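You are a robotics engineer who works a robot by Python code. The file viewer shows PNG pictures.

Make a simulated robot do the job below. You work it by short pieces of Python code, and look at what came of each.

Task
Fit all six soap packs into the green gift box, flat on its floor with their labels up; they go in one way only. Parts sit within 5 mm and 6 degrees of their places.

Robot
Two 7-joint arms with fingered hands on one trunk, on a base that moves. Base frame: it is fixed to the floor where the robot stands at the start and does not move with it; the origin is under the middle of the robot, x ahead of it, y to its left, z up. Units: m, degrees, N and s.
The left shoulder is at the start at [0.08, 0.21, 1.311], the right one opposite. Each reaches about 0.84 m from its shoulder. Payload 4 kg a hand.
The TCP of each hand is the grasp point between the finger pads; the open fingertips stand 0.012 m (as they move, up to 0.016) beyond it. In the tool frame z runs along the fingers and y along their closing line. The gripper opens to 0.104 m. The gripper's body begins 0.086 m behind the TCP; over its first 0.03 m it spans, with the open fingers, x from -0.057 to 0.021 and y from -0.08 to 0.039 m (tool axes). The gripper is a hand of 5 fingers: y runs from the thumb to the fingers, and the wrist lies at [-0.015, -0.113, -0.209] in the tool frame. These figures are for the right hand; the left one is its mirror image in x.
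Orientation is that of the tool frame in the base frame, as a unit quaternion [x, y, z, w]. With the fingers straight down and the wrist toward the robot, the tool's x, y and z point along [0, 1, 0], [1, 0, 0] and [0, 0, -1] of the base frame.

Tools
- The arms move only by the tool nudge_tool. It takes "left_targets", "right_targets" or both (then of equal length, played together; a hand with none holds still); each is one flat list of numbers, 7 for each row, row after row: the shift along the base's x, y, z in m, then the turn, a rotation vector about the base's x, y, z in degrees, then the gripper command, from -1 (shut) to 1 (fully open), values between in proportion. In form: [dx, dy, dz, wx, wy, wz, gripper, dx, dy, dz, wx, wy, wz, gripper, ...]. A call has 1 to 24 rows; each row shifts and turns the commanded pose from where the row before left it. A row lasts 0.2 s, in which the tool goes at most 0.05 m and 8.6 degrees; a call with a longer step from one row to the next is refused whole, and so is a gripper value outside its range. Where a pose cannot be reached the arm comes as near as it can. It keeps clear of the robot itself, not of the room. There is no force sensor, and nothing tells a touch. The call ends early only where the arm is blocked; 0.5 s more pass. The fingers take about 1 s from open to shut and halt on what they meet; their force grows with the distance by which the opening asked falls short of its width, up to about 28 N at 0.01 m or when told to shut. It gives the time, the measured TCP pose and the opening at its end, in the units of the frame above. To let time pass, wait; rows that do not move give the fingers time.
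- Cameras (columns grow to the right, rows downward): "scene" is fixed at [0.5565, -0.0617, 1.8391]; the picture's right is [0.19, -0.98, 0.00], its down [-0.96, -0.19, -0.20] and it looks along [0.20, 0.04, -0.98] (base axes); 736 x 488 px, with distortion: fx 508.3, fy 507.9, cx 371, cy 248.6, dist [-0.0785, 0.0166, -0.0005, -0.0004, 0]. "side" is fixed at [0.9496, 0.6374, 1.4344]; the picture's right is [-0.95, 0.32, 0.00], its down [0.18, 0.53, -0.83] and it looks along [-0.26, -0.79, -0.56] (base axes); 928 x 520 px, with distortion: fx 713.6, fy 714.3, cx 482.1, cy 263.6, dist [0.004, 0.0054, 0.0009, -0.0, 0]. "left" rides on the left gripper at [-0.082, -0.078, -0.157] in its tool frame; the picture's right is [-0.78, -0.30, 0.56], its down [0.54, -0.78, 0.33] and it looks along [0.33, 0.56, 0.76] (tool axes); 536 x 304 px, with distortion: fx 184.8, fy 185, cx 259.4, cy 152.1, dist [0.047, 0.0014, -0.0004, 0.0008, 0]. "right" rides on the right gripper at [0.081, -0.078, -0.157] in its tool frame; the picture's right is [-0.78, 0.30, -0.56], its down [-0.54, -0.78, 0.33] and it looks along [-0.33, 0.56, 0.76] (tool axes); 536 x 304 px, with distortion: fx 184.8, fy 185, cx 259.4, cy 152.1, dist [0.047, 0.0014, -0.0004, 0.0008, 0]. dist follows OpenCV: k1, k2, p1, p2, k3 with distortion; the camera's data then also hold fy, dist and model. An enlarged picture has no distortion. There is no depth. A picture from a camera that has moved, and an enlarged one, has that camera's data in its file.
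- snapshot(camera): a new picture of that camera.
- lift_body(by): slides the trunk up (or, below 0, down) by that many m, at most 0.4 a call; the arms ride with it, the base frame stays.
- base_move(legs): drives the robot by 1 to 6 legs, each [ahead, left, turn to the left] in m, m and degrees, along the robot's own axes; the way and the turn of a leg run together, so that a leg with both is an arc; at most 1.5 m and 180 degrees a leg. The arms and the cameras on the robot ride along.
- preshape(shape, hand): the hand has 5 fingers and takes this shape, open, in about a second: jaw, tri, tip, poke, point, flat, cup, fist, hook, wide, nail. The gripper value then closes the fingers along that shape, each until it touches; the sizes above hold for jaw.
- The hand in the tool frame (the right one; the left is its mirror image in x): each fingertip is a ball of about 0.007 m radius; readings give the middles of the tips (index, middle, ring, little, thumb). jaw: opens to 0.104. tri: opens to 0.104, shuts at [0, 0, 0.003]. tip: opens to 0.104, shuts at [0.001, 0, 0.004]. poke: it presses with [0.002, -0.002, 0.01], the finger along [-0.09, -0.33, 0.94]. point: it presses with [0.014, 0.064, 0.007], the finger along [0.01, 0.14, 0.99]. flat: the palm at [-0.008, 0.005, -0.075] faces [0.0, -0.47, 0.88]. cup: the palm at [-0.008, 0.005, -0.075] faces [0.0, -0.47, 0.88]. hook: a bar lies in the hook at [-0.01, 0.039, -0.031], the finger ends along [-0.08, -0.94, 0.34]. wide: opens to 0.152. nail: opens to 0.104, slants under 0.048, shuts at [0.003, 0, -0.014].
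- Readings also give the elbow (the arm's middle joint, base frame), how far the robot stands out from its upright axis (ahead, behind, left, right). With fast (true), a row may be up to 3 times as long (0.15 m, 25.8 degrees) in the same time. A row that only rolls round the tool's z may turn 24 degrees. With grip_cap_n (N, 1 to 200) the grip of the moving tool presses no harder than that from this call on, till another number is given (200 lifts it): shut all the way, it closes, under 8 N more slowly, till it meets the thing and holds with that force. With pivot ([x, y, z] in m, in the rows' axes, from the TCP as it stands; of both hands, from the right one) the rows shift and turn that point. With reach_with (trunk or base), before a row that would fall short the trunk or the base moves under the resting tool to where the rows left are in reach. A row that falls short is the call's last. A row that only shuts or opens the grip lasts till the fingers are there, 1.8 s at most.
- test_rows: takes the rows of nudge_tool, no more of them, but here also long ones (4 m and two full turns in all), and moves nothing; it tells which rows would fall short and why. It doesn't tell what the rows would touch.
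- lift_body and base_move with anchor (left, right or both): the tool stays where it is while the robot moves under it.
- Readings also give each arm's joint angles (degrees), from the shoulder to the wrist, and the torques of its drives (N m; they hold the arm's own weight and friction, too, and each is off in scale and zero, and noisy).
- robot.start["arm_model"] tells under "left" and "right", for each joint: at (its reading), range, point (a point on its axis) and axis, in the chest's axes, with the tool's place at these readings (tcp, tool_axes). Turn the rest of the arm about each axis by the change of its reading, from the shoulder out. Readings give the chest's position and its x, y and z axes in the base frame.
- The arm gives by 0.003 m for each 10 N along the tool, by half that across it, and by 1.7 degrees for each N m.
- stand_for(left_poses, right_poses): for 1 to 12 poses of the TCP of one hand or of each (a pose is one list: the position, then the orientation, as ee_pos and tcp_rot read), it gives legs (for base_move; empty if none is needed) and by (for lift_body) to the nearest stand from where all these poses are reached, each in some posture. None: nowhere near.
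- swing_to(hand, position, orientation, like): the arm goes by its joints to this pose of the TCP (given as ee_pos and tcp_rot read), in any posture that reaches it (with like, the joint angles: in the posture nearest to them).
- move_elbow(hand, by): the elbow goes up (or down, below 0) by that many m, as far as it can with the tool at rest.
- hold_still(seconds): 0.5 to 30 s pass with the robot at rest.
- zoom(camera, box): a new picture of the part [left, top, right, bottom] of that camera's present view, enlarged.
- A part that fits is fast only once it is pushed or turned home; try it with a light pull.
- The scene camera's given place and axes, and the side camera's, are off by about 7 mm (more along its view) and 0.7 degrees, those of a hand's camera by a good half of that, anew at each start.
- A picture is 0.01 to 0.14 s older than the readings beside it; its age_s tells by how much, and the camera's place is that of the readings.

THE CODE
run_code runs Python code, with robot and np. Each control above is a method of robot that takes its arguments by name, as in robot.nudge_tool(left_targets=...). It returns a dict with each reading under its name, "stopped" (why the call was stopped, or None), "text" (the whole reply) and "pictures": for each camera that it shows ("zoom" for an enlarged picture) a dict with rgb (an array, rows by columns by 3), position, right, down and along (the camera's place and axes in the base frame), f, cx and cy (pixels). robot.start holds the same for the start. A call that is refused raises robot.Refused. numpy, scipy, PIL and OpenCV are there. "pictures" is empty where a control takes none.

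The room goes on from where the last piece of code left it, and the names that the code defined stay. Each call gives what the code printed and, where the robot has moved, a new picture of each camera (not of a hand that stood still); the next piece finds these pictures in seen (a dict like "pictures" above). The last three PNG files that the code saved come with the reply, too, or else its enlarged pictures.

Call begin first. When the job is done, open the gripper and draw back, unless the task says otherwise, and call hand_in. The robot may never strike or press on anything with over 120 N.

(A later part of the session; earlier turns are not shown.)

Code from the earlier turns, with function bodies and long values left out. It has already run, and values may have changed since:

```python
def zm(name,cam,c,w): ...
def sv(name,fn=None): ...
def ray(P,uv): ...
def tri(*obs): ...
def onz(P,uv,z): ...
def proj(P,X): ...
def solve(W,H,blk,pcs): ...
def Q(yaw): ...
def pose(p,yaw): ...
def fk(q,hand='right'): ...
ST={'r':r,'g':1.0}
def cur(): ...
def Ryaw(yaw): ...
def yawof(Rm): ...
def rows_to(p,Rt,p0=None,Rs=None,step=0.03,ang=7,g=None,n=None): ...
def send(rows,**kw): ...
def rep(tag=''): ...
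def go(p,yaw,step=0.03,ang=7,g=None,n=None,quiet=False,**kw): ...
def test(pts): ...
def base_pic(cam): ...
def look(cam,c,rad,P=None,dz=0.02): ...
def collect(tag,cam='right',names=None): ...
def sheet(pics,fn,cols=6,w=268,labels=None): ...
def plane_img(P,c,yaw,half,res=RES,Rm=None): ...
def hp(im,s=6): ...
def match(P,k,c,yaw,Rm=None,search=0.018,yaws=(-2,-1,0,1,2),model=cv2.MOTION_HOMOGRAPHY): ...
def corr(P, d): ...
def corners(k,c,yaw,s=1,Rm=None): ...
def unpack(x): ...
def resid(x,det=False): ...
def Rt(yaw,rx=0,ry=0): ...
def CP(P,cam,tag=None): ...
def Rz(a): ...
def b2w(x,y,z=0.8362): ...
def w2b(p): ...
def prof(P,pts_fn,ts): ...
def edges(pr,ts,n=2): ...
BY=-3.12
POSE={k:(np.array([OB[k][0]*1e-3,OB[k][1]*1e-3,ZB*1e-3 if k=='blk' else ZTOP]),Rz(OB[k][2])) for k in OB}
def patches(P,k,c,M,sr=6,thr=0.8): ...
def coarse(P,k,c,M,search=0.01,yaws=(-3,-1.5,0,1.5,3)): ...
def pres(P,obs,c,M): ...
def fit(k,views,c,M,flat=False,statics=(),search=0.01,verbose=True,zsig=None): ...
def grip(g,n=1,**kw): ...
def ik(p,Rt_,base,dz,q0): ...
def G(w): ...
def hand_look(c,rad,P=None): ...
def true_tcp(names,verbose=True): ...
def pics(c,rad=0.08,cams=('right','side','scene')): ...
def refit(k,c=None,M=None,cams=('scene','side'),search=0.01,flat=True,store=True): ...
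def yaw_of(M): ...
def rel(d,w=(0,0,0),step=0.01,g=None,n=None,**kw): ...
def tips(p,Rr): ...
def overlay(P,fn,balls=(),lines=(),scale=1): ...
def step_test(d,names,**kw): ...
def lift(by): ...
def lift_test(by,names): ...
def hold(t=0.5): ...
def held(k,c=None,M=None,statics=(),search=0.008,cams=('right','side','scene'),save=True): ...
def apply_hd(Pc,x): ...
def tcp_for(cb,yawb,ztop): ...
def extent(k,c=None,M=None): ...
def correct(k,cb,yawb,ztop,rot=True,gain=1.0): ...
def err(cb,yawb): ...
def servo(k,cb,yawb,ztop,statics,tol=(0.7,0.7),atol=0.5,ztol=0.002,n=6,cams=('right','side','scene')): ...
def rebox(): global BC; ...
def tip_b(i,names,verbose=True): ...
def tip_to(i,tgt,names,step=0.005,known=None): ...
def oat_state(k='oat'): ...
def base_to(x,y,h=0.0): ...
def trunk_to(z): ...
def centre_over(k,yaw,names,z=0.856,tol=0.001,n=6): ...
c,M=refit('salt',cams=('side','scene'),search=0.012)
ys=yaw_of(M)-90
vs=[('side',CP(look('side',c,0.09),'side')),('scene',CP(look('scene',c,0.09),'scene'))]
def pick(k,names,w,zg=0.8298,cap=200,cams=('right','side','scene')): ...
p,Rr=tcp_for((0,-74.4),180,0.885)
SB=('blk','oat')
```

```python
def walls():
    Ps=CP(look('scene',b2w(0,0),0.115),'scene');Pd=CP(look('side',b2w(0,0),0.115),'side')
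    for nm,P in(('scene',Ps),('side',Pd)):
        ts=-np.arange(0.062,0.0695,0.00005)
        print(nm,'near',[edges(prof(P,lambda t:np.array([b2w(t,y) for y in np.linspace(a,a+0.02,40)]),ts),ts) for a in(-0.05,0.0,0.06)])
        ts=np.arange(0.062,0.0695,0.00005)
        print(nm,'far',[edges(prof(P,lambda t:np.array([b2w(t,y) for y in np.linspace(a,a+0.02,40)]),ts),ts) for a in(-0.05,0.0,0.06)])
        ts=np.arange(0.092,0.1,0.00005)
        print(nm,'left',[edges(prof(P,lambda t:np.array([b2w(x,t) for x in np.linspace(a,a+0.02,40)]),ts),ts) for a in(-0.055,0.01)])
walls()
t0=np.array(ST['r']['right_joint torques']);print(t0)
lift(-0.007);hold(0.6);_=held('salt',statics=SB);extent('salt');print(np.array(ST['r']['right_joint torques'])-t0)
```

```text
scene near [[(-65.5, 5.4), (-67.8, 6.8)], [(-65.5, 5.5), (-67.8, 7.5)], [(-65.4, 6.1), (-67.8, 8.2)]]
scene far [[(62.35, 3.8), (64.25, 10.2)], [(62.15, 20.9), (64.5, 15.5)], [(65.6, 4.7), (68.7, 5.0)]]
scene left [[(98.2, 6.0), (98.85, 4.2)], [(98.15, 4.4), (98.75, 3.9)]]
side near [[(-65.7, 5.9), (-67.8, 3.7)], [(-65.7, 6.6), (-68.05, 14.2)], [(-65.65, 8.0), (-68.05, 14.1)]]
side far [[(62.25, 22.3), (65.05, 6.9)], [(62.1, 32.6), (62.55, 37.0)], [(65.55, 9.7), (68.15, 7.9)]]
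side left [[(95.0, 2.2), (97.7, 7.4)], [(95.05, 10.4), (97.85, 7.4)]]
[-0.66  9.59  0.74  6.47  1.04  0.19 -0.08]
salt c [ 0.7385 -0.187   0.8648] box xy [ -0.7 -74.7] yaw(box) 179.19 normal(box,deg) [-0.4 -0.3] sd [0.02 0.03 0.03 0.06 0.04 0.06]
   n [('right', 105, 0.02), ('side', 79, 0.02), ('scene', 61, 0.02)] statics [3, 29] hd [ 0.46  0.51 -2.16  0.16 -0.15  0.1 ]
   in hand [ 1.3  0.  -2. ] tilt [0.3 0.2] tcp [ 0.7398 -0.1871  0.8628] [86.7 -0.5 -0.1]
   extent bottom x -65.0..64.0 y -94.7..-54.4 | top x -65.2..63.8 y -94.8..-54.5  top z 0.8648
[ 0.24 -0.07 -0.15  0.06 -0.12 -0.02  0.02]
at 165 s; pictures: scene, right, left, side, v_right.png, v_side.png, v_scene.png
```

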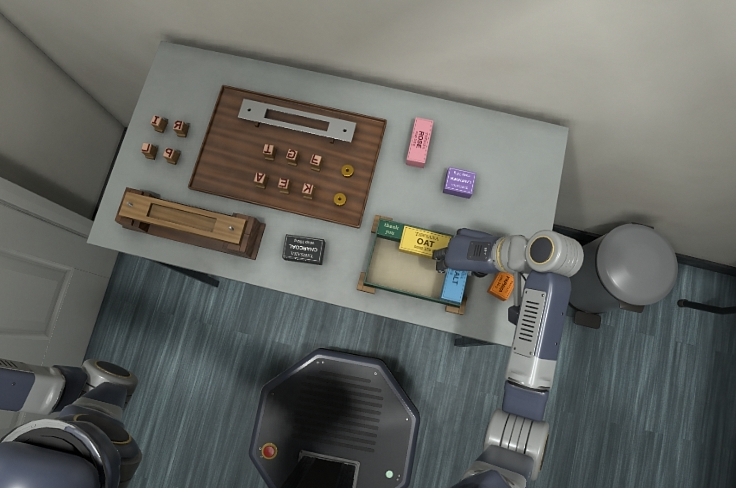

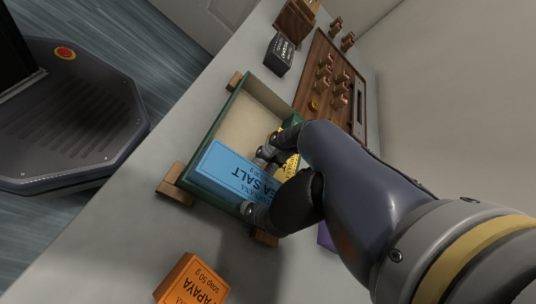

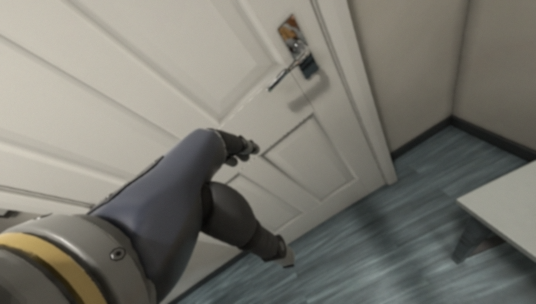

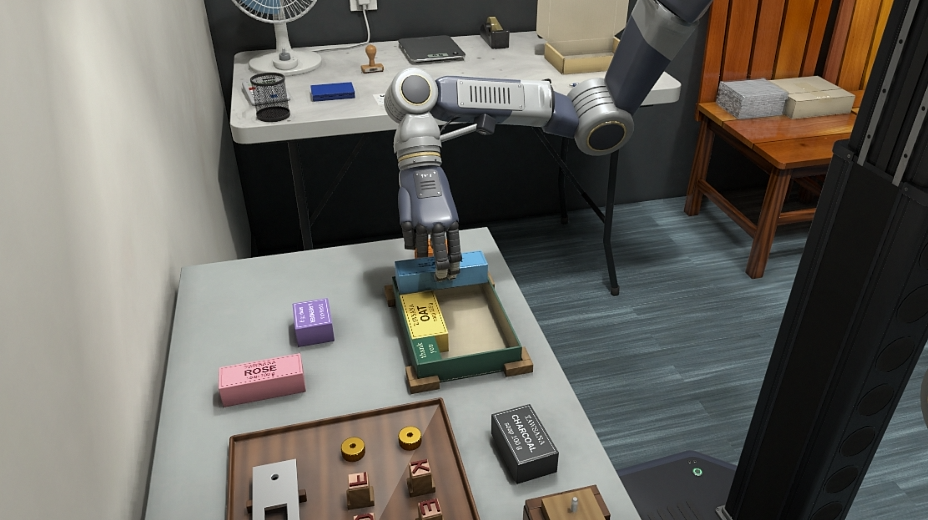

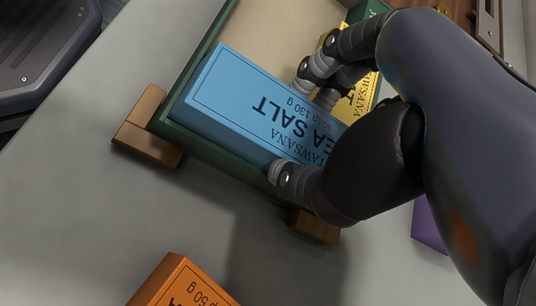

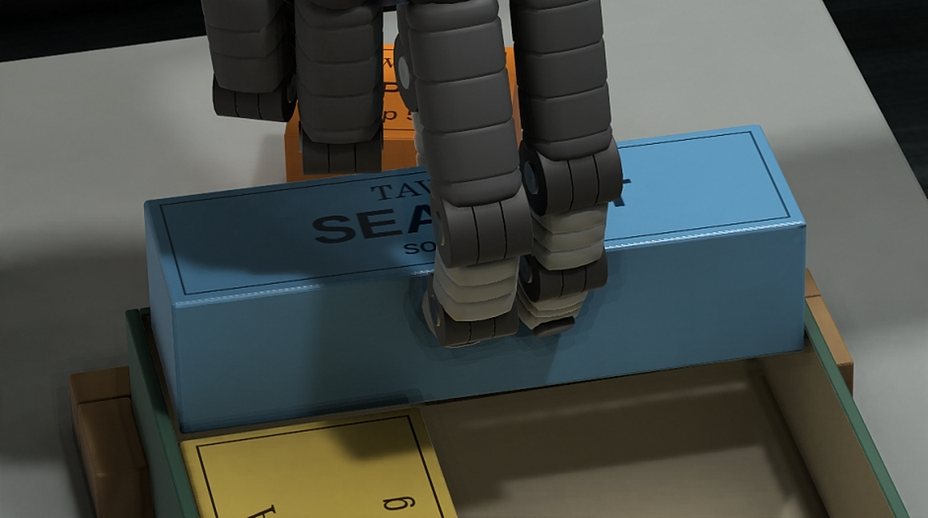

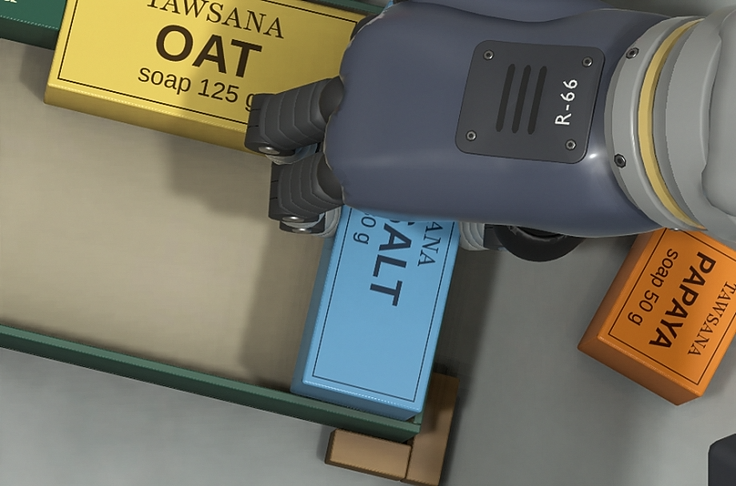

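```python
lift(-0.006);hold(0.6);_=held('salt',statics=SB);extent('salt');print(np.array(ST['r']['right_joint torques'])-t0)
assert abs(ST['inh'][0][2]+0.002)<0.0007
lift(0.8508-ST['pack'][0][2]);hold(0.6);_=held('salt',statics=SB);extent('salt');print(np.array(ST['r']['right_joint torques'])-t0)
```

```text
salt c [ 0.7384 -0.1867  0.8588] box xy [ -0.9 -74.4] yaw(box) 178.86 normal(box,deg) [-0.2 -0.3] sd [0.02 0.03 0.03 0.06 0.04 0.06]
   n [('right', 106, 0.02), ('side', 80, 0.02), ('scene', 60, 0.02)] statics [3, 31] hd [ 0.57  1.64 -0.33  0.17 -0.02  0.16]
   in hand [ 1.4 -0.  -2.1] tilt [-0.   0.4] tcp [ 0.7398 -0.1867  0.8567] [86.7 -0.6 -0.2]
   extent bottom x -65.4..63.8 y -94.7..-53.7 | top x -65.5..63.8 y -94.9..-53.8  top z 0.8588
[ 0.06 -0.03  0.07  0.25 -0.08 -0.01  0.03]
salt c [ 0.7388 -0.1869  0.851 ] box xy [ -0.5 -74.6] yaw(box) 179.15 normal(box,deg) [-0.1 -0.2] sd [0.02 0.03 0.02 0.06 0.03 0.04]
   n [('right', 105, 0.03), ('side', 79, 0.02), ('scene', 60, 0.02)] statics [6, 28] hd [ 0.02  0.27 -0.26  0.02 -0.04 -0.12]
   in hand [ 1.2 -0.  -2. ] tilt [-0.2  0.2] tcp [ 0.74   -0.1869  0.849 ] [86.6 -0.4 -0.3]
   extent bottom x -64.9..64.1 y -94.6..-54.2 | top x -65.0..64.1 y -94.8..-54.4  top z 0.8510
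[ 0.13  0.06 -0.02  0.28 -0.01 -0.02 -0.01]
at 168 s; pictures: scene, right, left, side, v_right.png, v_side.png, v_scene.png
```

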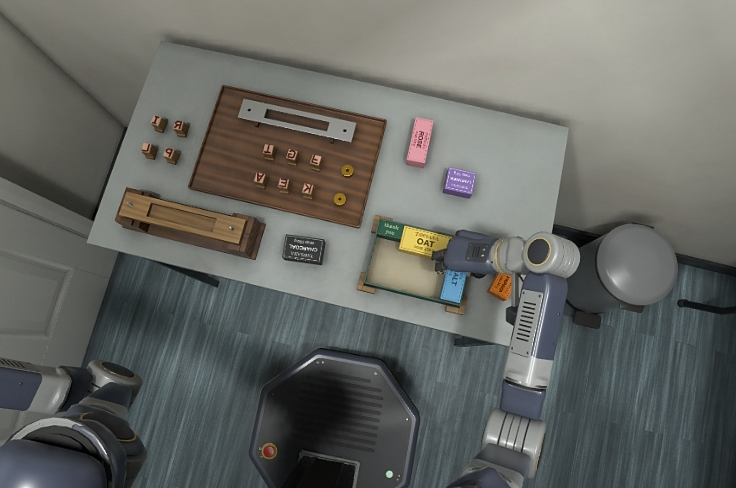

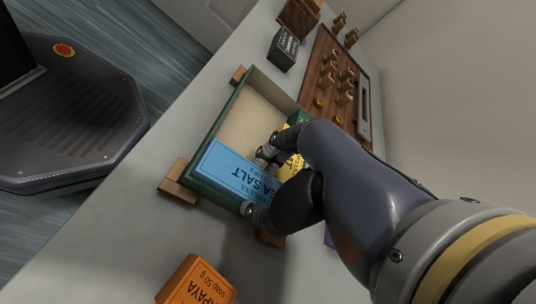

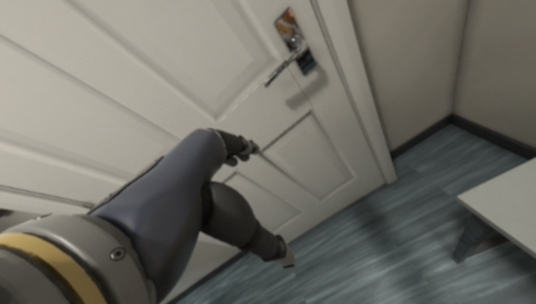

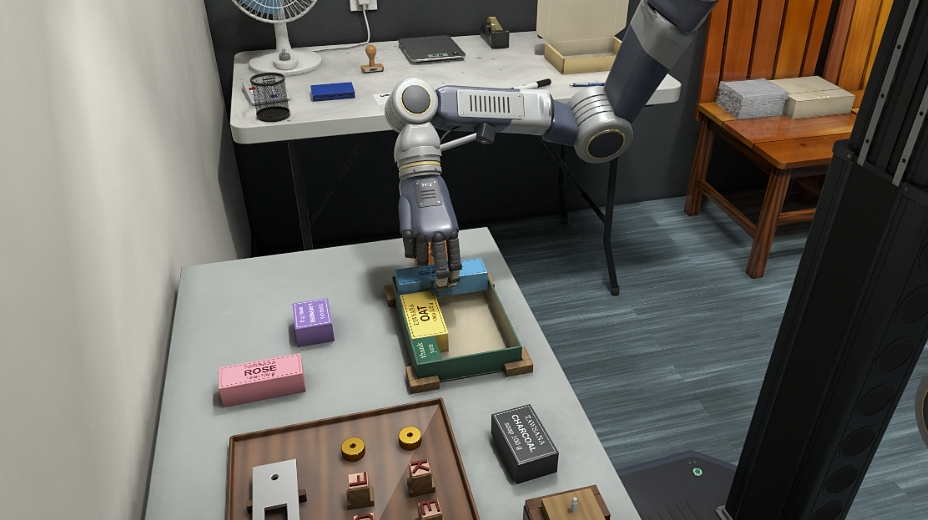

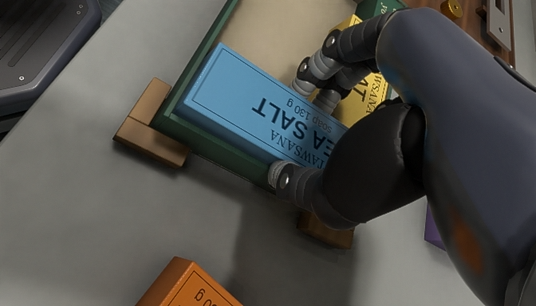

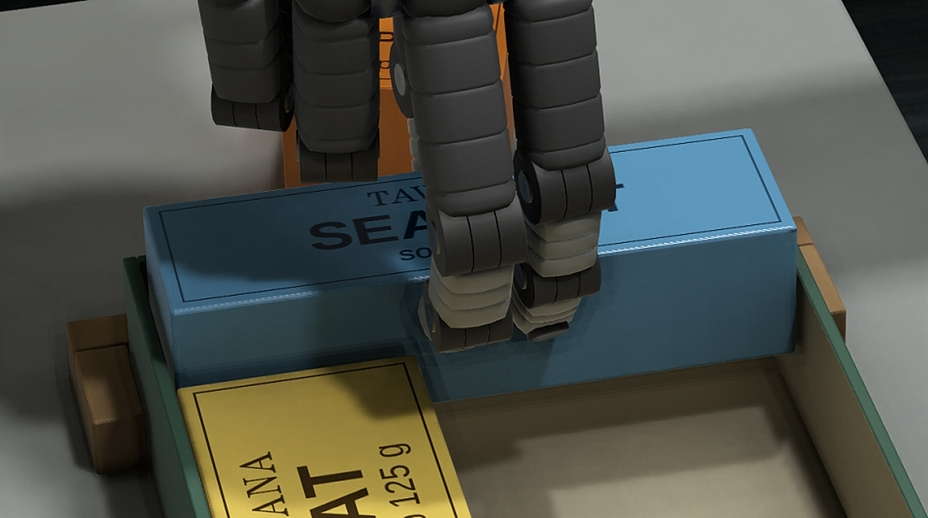

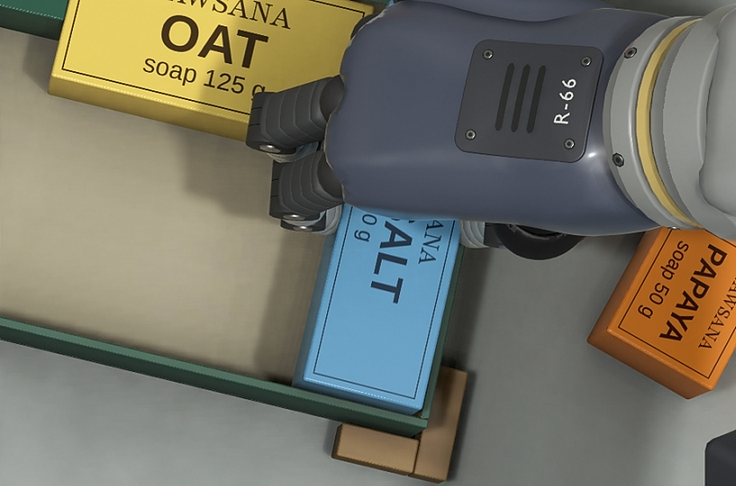

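```python
def state(k,cb=None,yawb=None,flat=False):
    c,M=refit(k,None if cb is None else b2w(cb[0]*1e-3,cb[1]*1e-3,0.8347),None if yawb is None else Rz(BY+yawb),cams=('side','scene'),flat=flat,search=0.008);extent(k,c,M);return w2b(c)*1e3,yaw_of(M)-BY
lift(-0.0015);hold(0.5);_=held('salt',statics=SB);extent('salt')
r=grip(G(0.050));hold(0.5)
rel([0,0,0.03],step=0.008);hold(0.5);rebox()
state('salt',(0,-75),180);state('oat')
_=pics(b2w(0,-0.05,0.835),0.1)
```

```text
salt c [ 0.7388 -0.1867  0.8494] box xy [ -0.5 -74.3] yaw(box) 179.17 normal(box,deg) [-0.1 -0.2] sd [0.02 0.03 0.02 0.06 0.03 0.04]
   n [('right', 105, 0.03), ('side', 78, 0.02), ('scene', 60, 0.02)] statics [6, 28] hd [-0.72  0.44 -0.01  0.02 -0.01 -0.01]
   in hand [ 1.2 -0.  -2. ] tilt [-0.2  0.2] tcp [ 0.74   -0.1867  0.8474] [86.7 -0.4 -0.3]
   extent bottom x -65.0..64.1 y -94.4..-54.1 | top x -65.0..64.0 y -94.5..-54.2  top z 0.8494
blk c [ 0.7973 -0.0453  0.8347] box xy [50.3 70. ] yaw(box) -89.99 normal(box,deg) [ 0. -0.] sd [0.03 0.02 0.01 0.01 0.01 0.14]
   n [('scene', 26, 0.01), ('side', 26, 0.01)] statics [] hd [-0.  0. -0.  0.  0. -0.]
box centre [ 0.7432 -0.1126  0.8362]
salt c [ 0.7388 -0.1866  0.8348] box xy [ -0.5 -74.1] yaw(box) 178.8 normal(box,deg) [ 0.1 -0.1] sd [0.02 0.03 0.02 0.05 0.05 0.06]
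   n [('side', 133, 0.02), ('scene', 84, 0.03)] statics [] hd [ 0. -0.  0. -0.  0.  0.]
   extent bottom x -65.1..64.1 y -94.7..-53.5 | top x -65.1..64.2 y -94.7..-53.5  top z 0.8348
oat c [ 0.7835 -0.1187  0.8348] box xy [40.6 -3.9] yaw(box) -90.46 normal(box,deg) [ 0. -0.] sd [0.01 0.02 0.02 0.03 0.07 0.04]
   n [('side', 137, 0.03), ('scene', 113, 0.04)] statics [] hd [-0. -0.  0.  0.  0. -0.]
   extent bottom x 15.9..65.2 y -53.3..45.6 | top x 15.9..65.2 y -53.3..45.6  top z 0.8348
at 173 s; pictures: scene, right, side, v_right.png, v_side.png, v_scene.png
```

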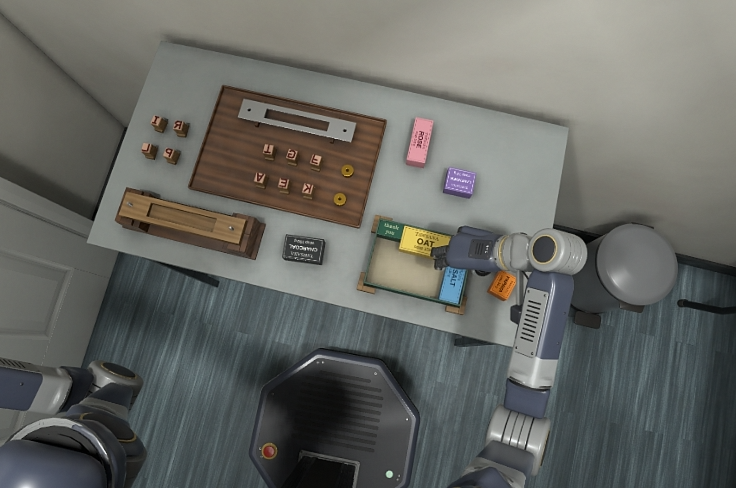

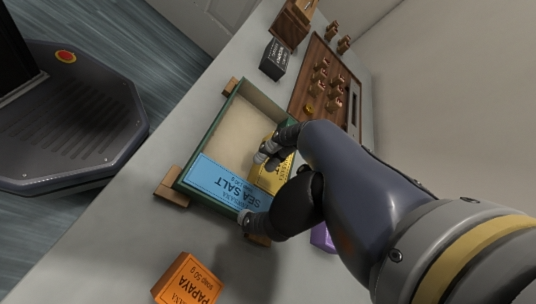

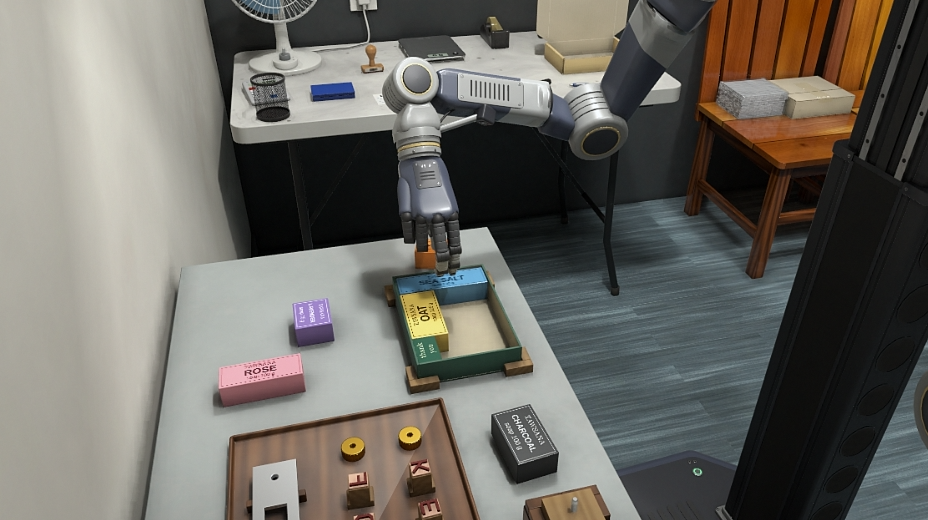

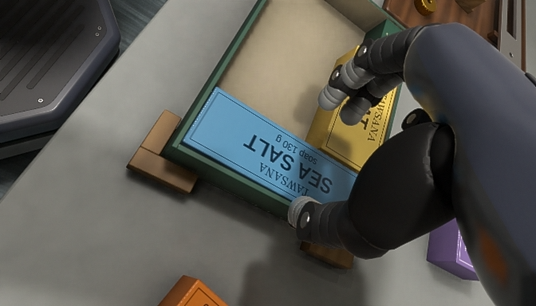

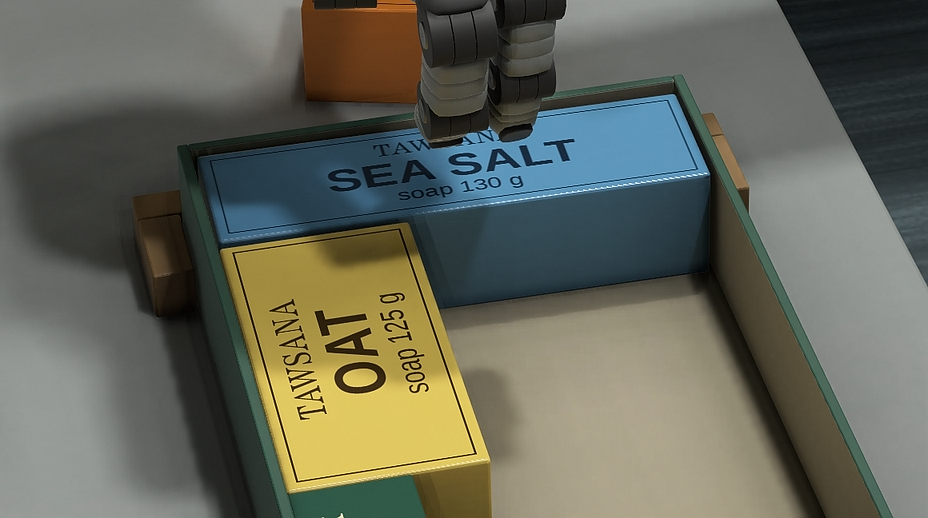

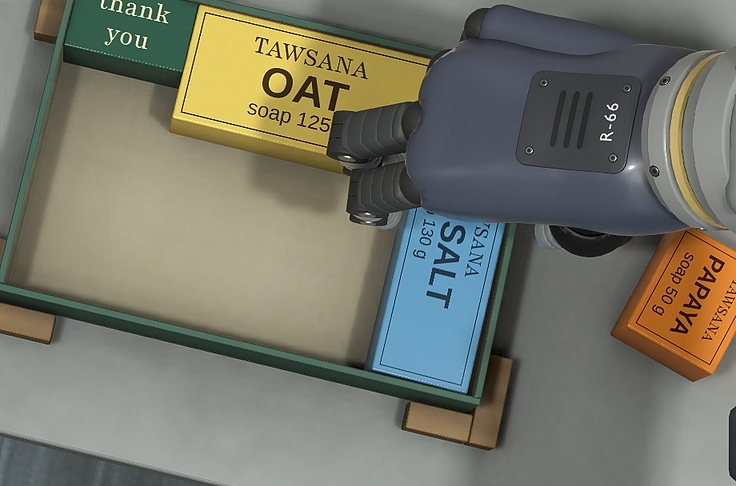

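```python
def tcp_b(names,verbose=True):
    p,Rr=true_tcp(names,False);v=np.r_[w2b(p)*1e3,p[2]*1e3]
    if verbose: print('  tcp_b',np.round(v,1),np.round(yawof(Rr),1),ST['r']['right_joint torques'])
    return v
def tcp_to(tgt,names,step=0.006,tol=None,n=3):
    v=tcp_b(names,False)
    for i in range(n if tol else 1):
        rel(Rz(BY)@((np.array(tgt)-v)*1e-3),step=step);hold(0.5);v=tcp_b(names)
        if tol and np.abs(v-tgt)[:2].max()<tol: break
    return v
NB=['salt','oat','blk','pap']
grip(G(0.060))
v=tcp_to((-18,-77,856),NB,tol=1.5)
lift(0.830-v[2]*1e-3);hold(0.6);tcp_b(NB)
grip(G(0.047));r=grip(-1,grip_cap_n=5);hold(0.7);print(ST['r']['right_gripper_width'])
state('salt')
grip(G(0.056));hold(0.5);lift(0.035);hold(0.5);rebox();state('salt');state('oat')
_=pics(b2w(0,-0.05,0.835),0.1)
```

```text
tcp_b [-17.8 -77.  856.1] [86.7 -0.6  0. ] [-0.72, 8.64, 0.51, 6.19, 0.89, 0.15, -0.06]
  tcp_b [-18.5 -77.1 829.7] [86.5 -0.5 -0.1] [-0.61, 8.11, 0.52, 6.5, 0.89, 0.19, -0.11]
0.0373
salt c [ 0.7387 -0.1881  0.8348] box xy [ -0.4 -75.7] yaw(box) 179.94 normal(box,deg) [ 0.  -0.1] sd [0.02 0.05 0.04 0.06 0.05 0.06]
   n [('side', 101, 0.01), ('scene', 30, 0.02)] statics [] hd [-0. -0.  0.  0. -0. -0.]
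   extent bottom x -64.7..63.8 y -95.0..-56.3 | top x -64.7..63.8 y -95.0..-56.4  top z 0.8348
blk c [ 0.7972 -0.0455  0.8347] box xy [50.3 69.9] yaw(box) -89.94 normal(box,deg) [-0. -0.] sd [0.03 0.02 0.01 0.01 0.01 0.14]
   n [('scene', 26, 0.02), ('side', 26, 0.02)] statics [] hd [ 0. -0.  0.  0. -0.  0.]
box centre [ 0.7431 -0.1128  0.8362]
salt c [ 0.7387 -0.1882  0.8347] box xy [ -0.4 -75.6] yaw(box) 179.81 normal(box,deg) [ 0.1 -0.1] sd [0.03 0.07 0.05 0.06 0.07 0.1 ]
   n [('side', 107, 0.01), ('scene', 36, 0.04)] statics [] hd [-0.  0.  0. -0.  0.  0.]
   extent bottom x -64.7..63.9 y -95.0..-56.1 | top x -64.7..64.0 y -95.0..-56.1  top z 0.8347
oat c [ 0.7835 -0.1188  0.8348] box xy [40.7 -3.9] yaw(box) -90.41 normal(box,deg) [ 0. -0.] sd [0.01 0.02 0.02 0.03 0.07 0.04]
   n [('side', 137, 0.03), ('scene', 135, 0.04)] statics [] hd [ 0. -0.  0.  0. -0.  0.]
   extent bottom x 16.1..65.3 y -53.3..45.6 | top x 16.1..65.3 y -53.3..45.6  top z 0.8348
at 191 s; pictures: scene, right, left, side, v_right.png, v_side.png, v_scene.png
```

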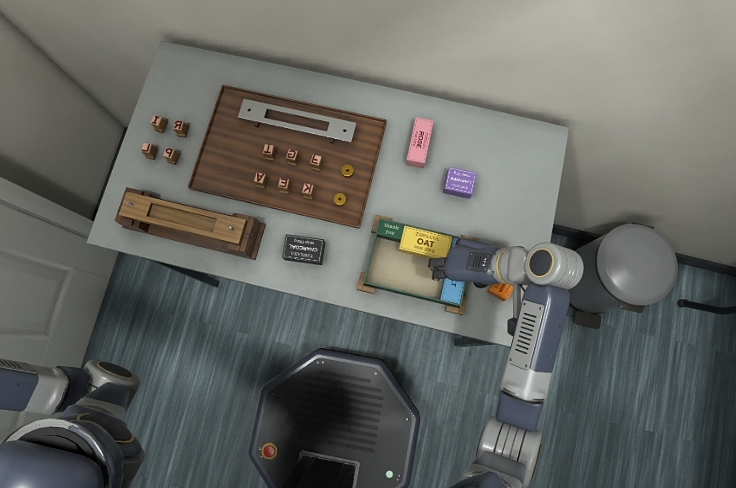

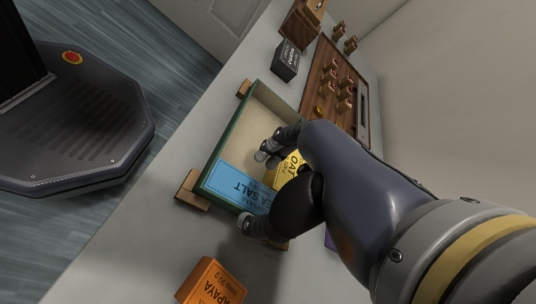

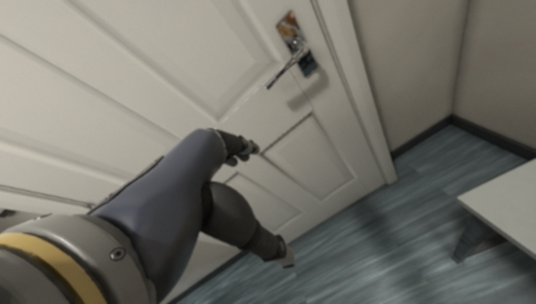

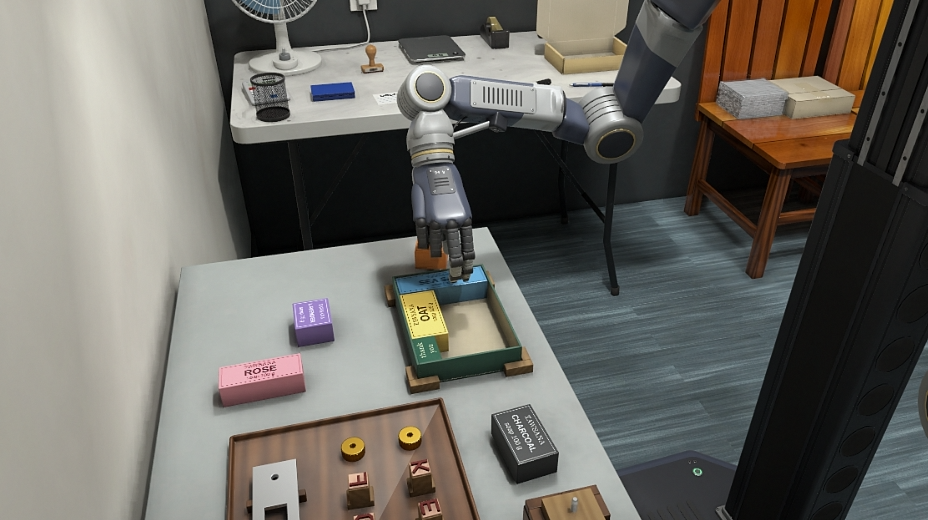

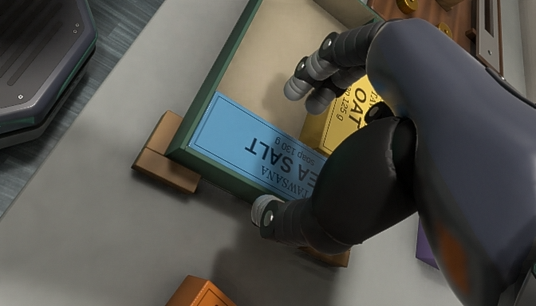

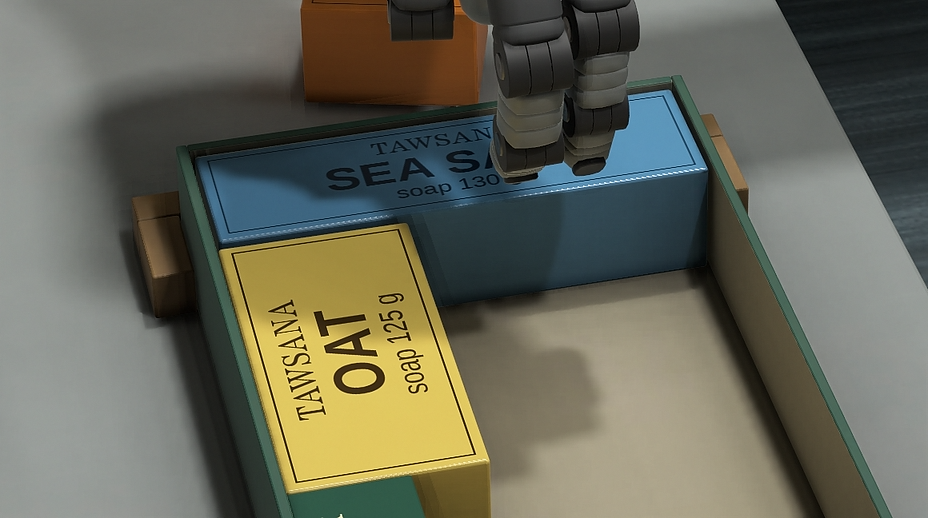

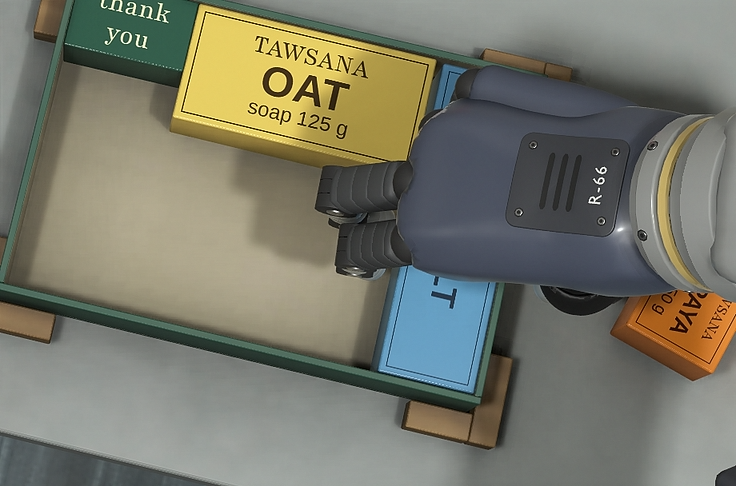

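```python
rel([0,0,0.025]);trunk_to(1.27)
c,M=refit('lav',cams=('side','scene'),search=0.012);yl=yaw_of(M)-90
test([((0.84,-0.18,0.89),40),((c[0],c[1],0.885),yl),((c[0],c[1],0.857),yl)])
go((0.84,-0.18,0.89),40,g=G(0.068));go((c[0],c[1],0.885),yl);go((c[0],c[1],0.858),yl)
refit('lav',cams=('side',),store=False)
p=centre_over('lav',yl,['lav','rose','oat','blk'])
_=pics(c,0.07,('right','side'))
```

```text
lav c [ 0.9275 -0.1691  0.8317] box xy [187.1 -46.2] yaw(box) 90.77 normal(box,deg) [-0. -0.] sd [0.01 0.02 0.02 0.01 0.01 0.05]
   n [('side', 93, 0.02), ('scene', 93, 0.02)] statics [] hd [-0. -0.  0. -0. -0.  0.]
every row is in reach
right fingertips at the last pose, as now bent (base frame): [[0.962, -0.162, 0.853], [0.961, -0.18, 0.853], [0.919, -0.194, 0.912], [0.917, -0.205, 0.919], [0.891, -0.168, 0.854]]
 tcp [ 0.8385 -0.1794  0.8903] ypr [40.1   0.26 -0.25] w 0.0665 q [36.8, 32.2, -39.2, 79.5, 42.1, -74.4, -36.8] elb [0.4758, -0.2882, 1.0091]
 tcp [ 0.9281 -0.1692  0.8853] ypr [-2.27  0.    0.16] w 0.0665 q [18.6, 39.1, -34.5, 66.5, 10.9, -63.9, 17.5] elb [0.5274, -0.2593, 1.0275]
 tcp [ 0.9248 -0.1696  0.8573] ypr [-2.84  0.    0.16] w 0.0666 q [18.2, 37.2, -34.7, 63.8, 9.5, -59.8, 18.2] elb [0.5223, -0.2519, 1.0188]
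lav c [ 0.9276 -0.169   0.8317] box xy [187.2 -46.1] yaw(box) 90.79 normal(box,deg) [0. 0.] sd [0.02 0.02 0.01 0.01 0.01 0.06]
   n [('side', 93, 0.01)] statics [] hd [ 0.  0. -0. -0. -0. -0.]
true tcp [ 0.9239 -0.17    0.8582] [-2.83  0.08  0.14] diff mm [-1.  -0.3  0.8] [('lav', 93), ('rose', 108)]
true tcp [ 0.9288 -0.169   0.8554] [-2.82  0.07  0.16] diff mm [-0.9  0.3  0.4] [('lav', 91), ('rose', 108)]
true tcp [ 0.9286 -0.1684  0.8559] [-2.82  0.09  0.15] diff mm [-1.   0.3  0.5] [('lav', 92), ('rose', 108)]
true tcp [ 0.9278 -0.1686  0.8557] [-2.82  0.1   0.17] diff mm [-0.7  0.5  1.3] [('lav', 92), ('rose', 108)]
at 201 s; pictures: scene, right, side, v_right.png, v_side.png
```

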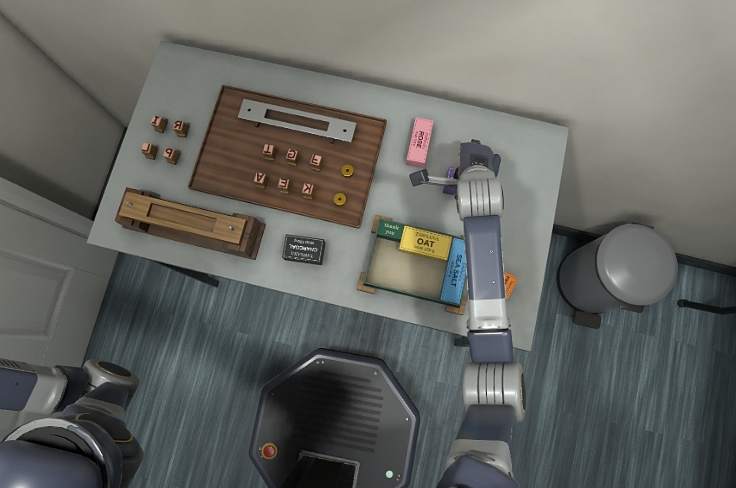

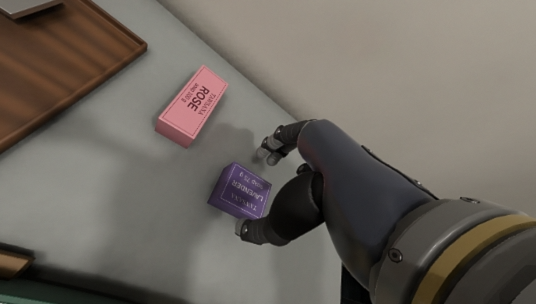

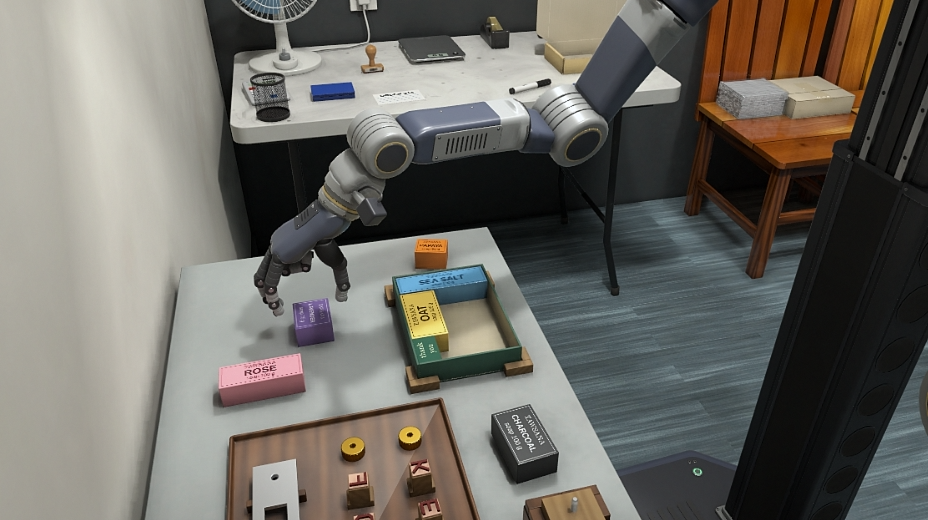

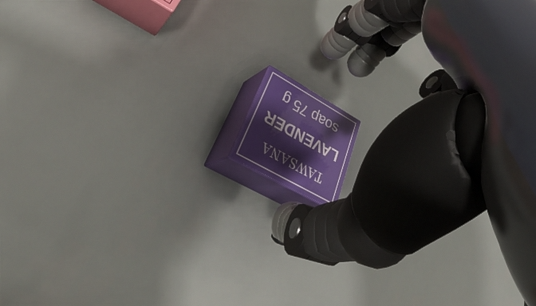

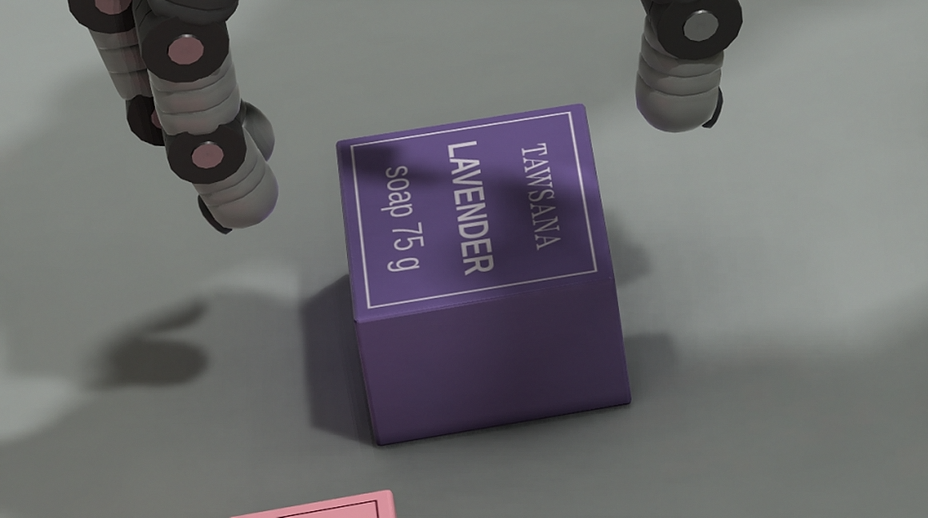

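```python
pick('lav',['lav','rose'],0.0485,cams=('right','side'))
assert abs(ST['inh'][0][2]+0.002)<0.0012 and ST['pack'][0][2]>0.836
lift(0.05);hold(0.5)
p,Rr=tcp_for((-20,66),180,0.887)
go(p,Rr,step=0.02,ang=5);hold()
SB=('blk','oat','salt','char')
rebox()
_=held('lav',statics=SB);extent('lav')
```

```text
true tcp [ 0.9276 -0.169   0.8297] [-2.83  0.07  0.13] diff mm [-1.1 -0.5 -0.6] [('lav', 82), ('rose', 108)]
offset [-0.1 -0.1 -2. ]
0.0382 [[0.0082, 0.0281, 0.0038], [-0.0087, 0.0278, 0.0032], [-0.0253, -0.0046, -0.0654], [-0.0374, -0.0054, -0.0708], [0.0001, -0.0286, 0.003]]
lav c [ 0.9277 -0.1691  0.8318] box xy [187.3 -46.2] yaw(box) 90.22 normal(box,deg) [-0.2 -0.1] sd [0.02 0.11 0.08 0.05 0.08 0.06]
   n [('right', 76, 0.0), ('side', 93, 0.0)] statics [108] hd [ 0.93  0.41 -0.8  -0.1  -0.05 -0.05]
   in hand [-0.1 -0.1 -2.3] tilt [ 0.1 -0.3] tcp [ 0.9277 -0.169   0.8294] [-2.8  0.1  0.2]
lav c [ 0.9275 -0.1693  0.8401] box xy [187.2 -46.4] yaw(box) 90.21 normal(box,deg) [-0.2  0.2] sd [0.02 0.1  0.08 0.05 0.08 0.06]
   n [('right', 76, 0.01), ('side', 93, 0.0)] statics [108] hd [ 0.03  0.03 -1.43 -0.05 -0.01  0.06]
   in hand [-0.1 -0.  -2.2] tilt [ 0.4 -0.3] tcp [ 0.9275 -0.1692  0.8379] [-2.8  0.1  0.2]
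0.0382
lav c [ 0.9275 -0.1693  0.8401] box xy [187.1 -46.4] yaw(box) 90.23 normal(box,deg) [-0.2  0.2] sd [0.02 0.1  0.08 0.05 0.08 0.06]
   n [('right', 76, 0.01), ('side', 93, 0.0)] statics [108] hd [ 0.06  0.02 -1.43 -0.05 -0.01  0.04]
   in hand [-0.1 -0.  -2.2] tilt [ 0.4 -0.3] tcp [ 0.9275 -0.1692  0.8379] [-2.8  0.1  0.2]
0.0382
lav c [ 0.9275 -0.1693  0.8401] box xy [187.2 -46.4] yaw(box) 90.2 normal(box,deg) [-0.2  0.2] sd [0.02 0.1  0.08 0.05 0.08 0.06]
   n [('right', 76, 0.01), ('side', 93, 0.01)] statics [108] hd [ 0.04  0.06 -1.41 -0.05 -0.01  0.06]
   in hand [-0.1 -0.  -2.2] tilt [ 0.4 -0.3] tcp [ 0.9275 -0.1692  0.8379] [-2.8  0.1  0.2]
0.0382
 tcp [ 0.7288 -0.0442  0.8846] ypr [87.02  0.36  0.56] w 0.0377 q [30.4, 27.8, -50.5, 82.6, 54.8, -84.9, -64.4] elb [0.4668, -0.2696, 1.0239]
blk c [ 0.7972 -0.0454  0.8347] box xy [50.4 70.2] yaw(box) -89.94 normal(box,deg) [ 0. -0.] sd [0.04 0.03 0.01 0.01 0.01 0.19]
   n [('scene', 0, None), ('side', 26, 0.01)] statics [] hd [-0. -0. -0.  0. -0.  0.]
box centre [ 0.7431 -0.1127  0.8362]
lav c [ 0.729  -0.0438  0.8865] box xy [-17.9  68.1] yaw(box) -179.81 normal(box,deg) [1.4 0.5] sd [0.03 0.03 0.05 0.11 0.13 0.06]
   n [('right', 80, 0.01), ('side', 26, 0.05), ('scene', 35, 0.02)] statics [0, 103, 132] hd [ 0.25  0.29 -0.18  0.03 -0.14  0.01]
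   in hand [ 0.5  0.1 -2.1] tilt [-0.8  0. ] tcp [ 0.7295 -0.044   0.8845] [86.9  0.4  0.7]
   extent bottom x -48.0..10.7 y 43.5..92.2 | top x -47.2..11.4 y 43.7..92.4  top z 0.8865
at 216 s; pictures: scene, right, left, side, v_right.png, v_side.png, v_scene.png
```

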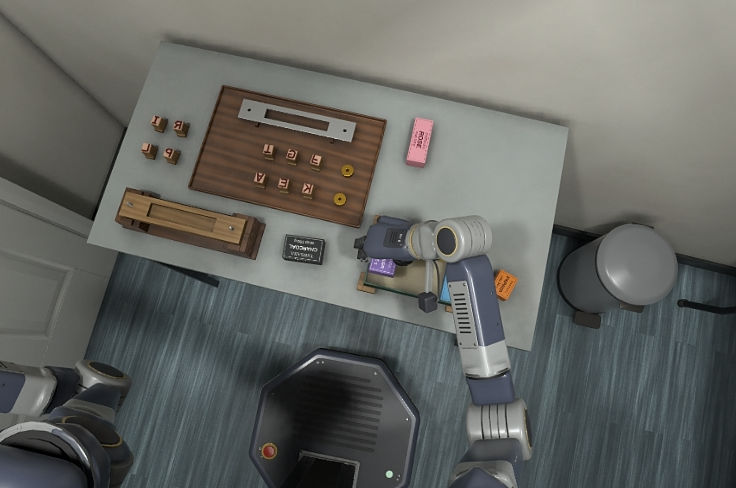

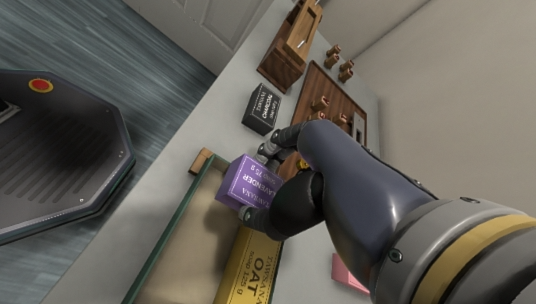

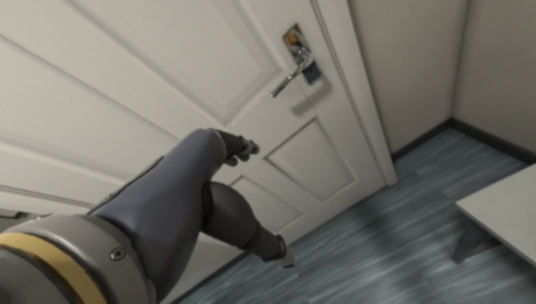

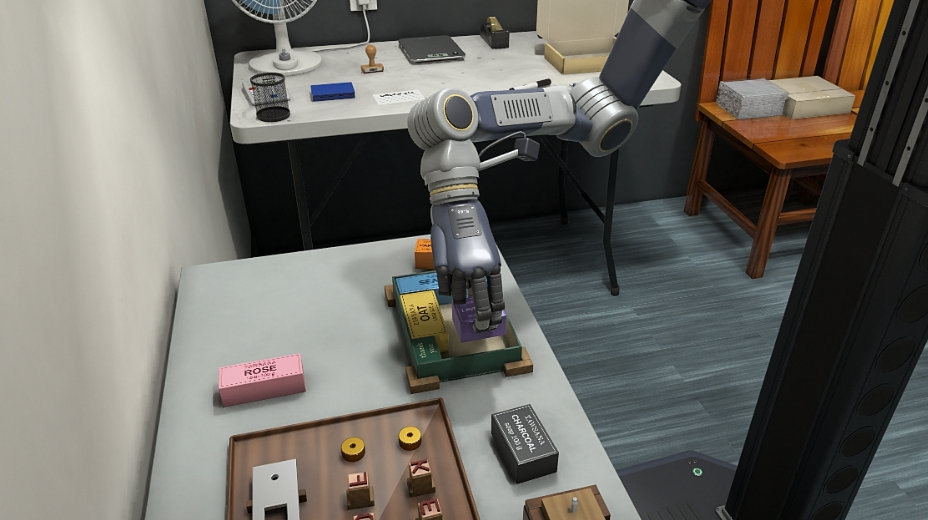

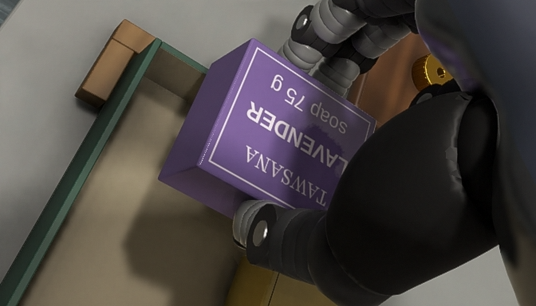

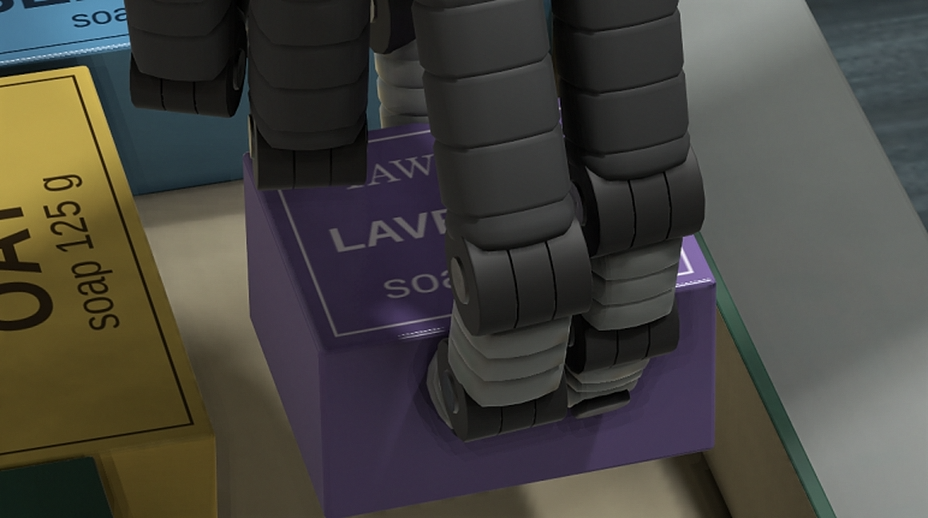

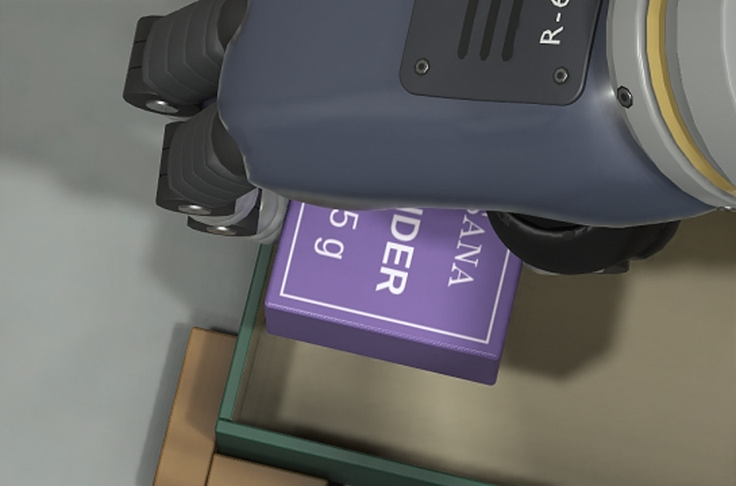

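```python
SB=('oat','char')
print(servo('lav',(-18,66.5),181.3,0.872,SB,tol=(1.3,1.3),atol=0.7))
ex=extent('lav');assert ex[0,1]<14.3 and ex[0,3]<93.8
lift(0.853-ST['pack'][0][2]);hold(0.6);_=held('lav',statics=SB);extent('lav')
t0=np.array(ST['r']['right_joint torques'])
correct('lav',(-16,70.5),181.3,0.8525);_=held('lav',statics=SB);extent('lav');print(np.array(ST['r']['right_joint torques'])-t0)
```

```text
lav c [ 0.7275 -0.0455  0.8717] box xy [-19.3  66.3] yaw(box) -178.39 normal(box,deg) [ 0.1 -0.1] sd [0.02 0.03 0.04 0.1  0.12 0.06]
   n [('right', 80, 0.01), ('side', 28, 0.03), ('scene', 31, 0.02)] statics [97, 124] hd [ 0.45  0.12 -0.48  0.01 -0.03 -0.02]
   in hand [ 0.6  0.1 -2.2] tilt [-0.8  0. ] tcp [ 0.7281 -0.0457  0.8696] [88.3 -0.1 -0.7]
   extent bottom x -49.2..10.6 y 41.2..91.4 | top x -49.2..10.6 y 41.2..91.3  top z 0.8717
lav c [ 0.7288 -0.0453  0.8724] box xy [-18.   66.6] yaw(box) -178.42 normal(box,deg) [ 0.1 -0.1] sd [0.02 0.03 0.04 0.1  0.12 0.06]
   n [('right', 80, 0.01), ('side', 29, 0.03), ('scene', 32, 0.02)] statics [98, 128] hd [ 0.6  -0.03 -0.81 -0.03 -0.09 -0.  ]
   in hand [ 0.6  0.1 -2.2] tilt [-0.8  0. ] tcp [ 0.7294 -0.0454  0.8702] [88.3 -0.1 -0.7]
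   extent bottom x -47.9..11.9 y 41.6..91.7 | top x -47.9..12.0 y 41.5..91.6  top z 0.8724
True
   extent bottom x -47.9..11.9 y 41.6..91.7 | top x -47.9..12.0 y 41.5..91.6  top z 0.8724
lav c [ 0.7288 -0.0451  0.8529] box xy [-18.   66.7] yaw(box) -178.39 normal(box,deg) [ 0.1 -0.1] sd [0.02 0.03 0.04 0.1  0.12 0.06]
   n [('right', 80, 0.01), ('side', 27, 0.03), ('scene', 31, 0.04)] statics [91, 124] hd [ 0.17  0.26 -0.41  0.03 -0.11  0.04]
   in hand [ 0.6  0.1 -2.2] tilt [-0.8  0. ] tcp [ 0.7294 -0.0453  0.8507] [88.3 -0.1 -0.7]
   extent bottom x -48.0..11.9 y 41.7..91.8 | top x -47.9..11.9 y 41.7..91.8  top z 0.8529
lav c [ 0.7301 -0.0424  0.8517] box xy [-16.9  69.6] yaw(box) -178.42 normal(box,deg) [ 0.1 -0.1] sd [0.02 0.03 0.04 0.1  0.12 0.06]
   n [('right', 79, 0.01), ('side', 27, 0.03), ('scene', 31, 0.03)] statics [86, 125] hd [ 0.01  0.87  0.29 -0.03 -0.09  0.08]
   in hand [ 0.6  0.1 -2.2] tilt [-0.8  0. ] tcp [ 0.7307 -0.0425  0.8495] [88.3 -0.1 -0.7]
   extent bottom x -46.8..13.0 y 44.6..94.6 | top x -46.8..13.0 y 44.5..94.6  top z 0.8517
[ 0.08 -0.13  0.31 -0.15 -0.03 -0.02 -0.03]
at 222 s; pictures: scene, right, left, side, v_right.png, v_side.png, v_scene.png
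```

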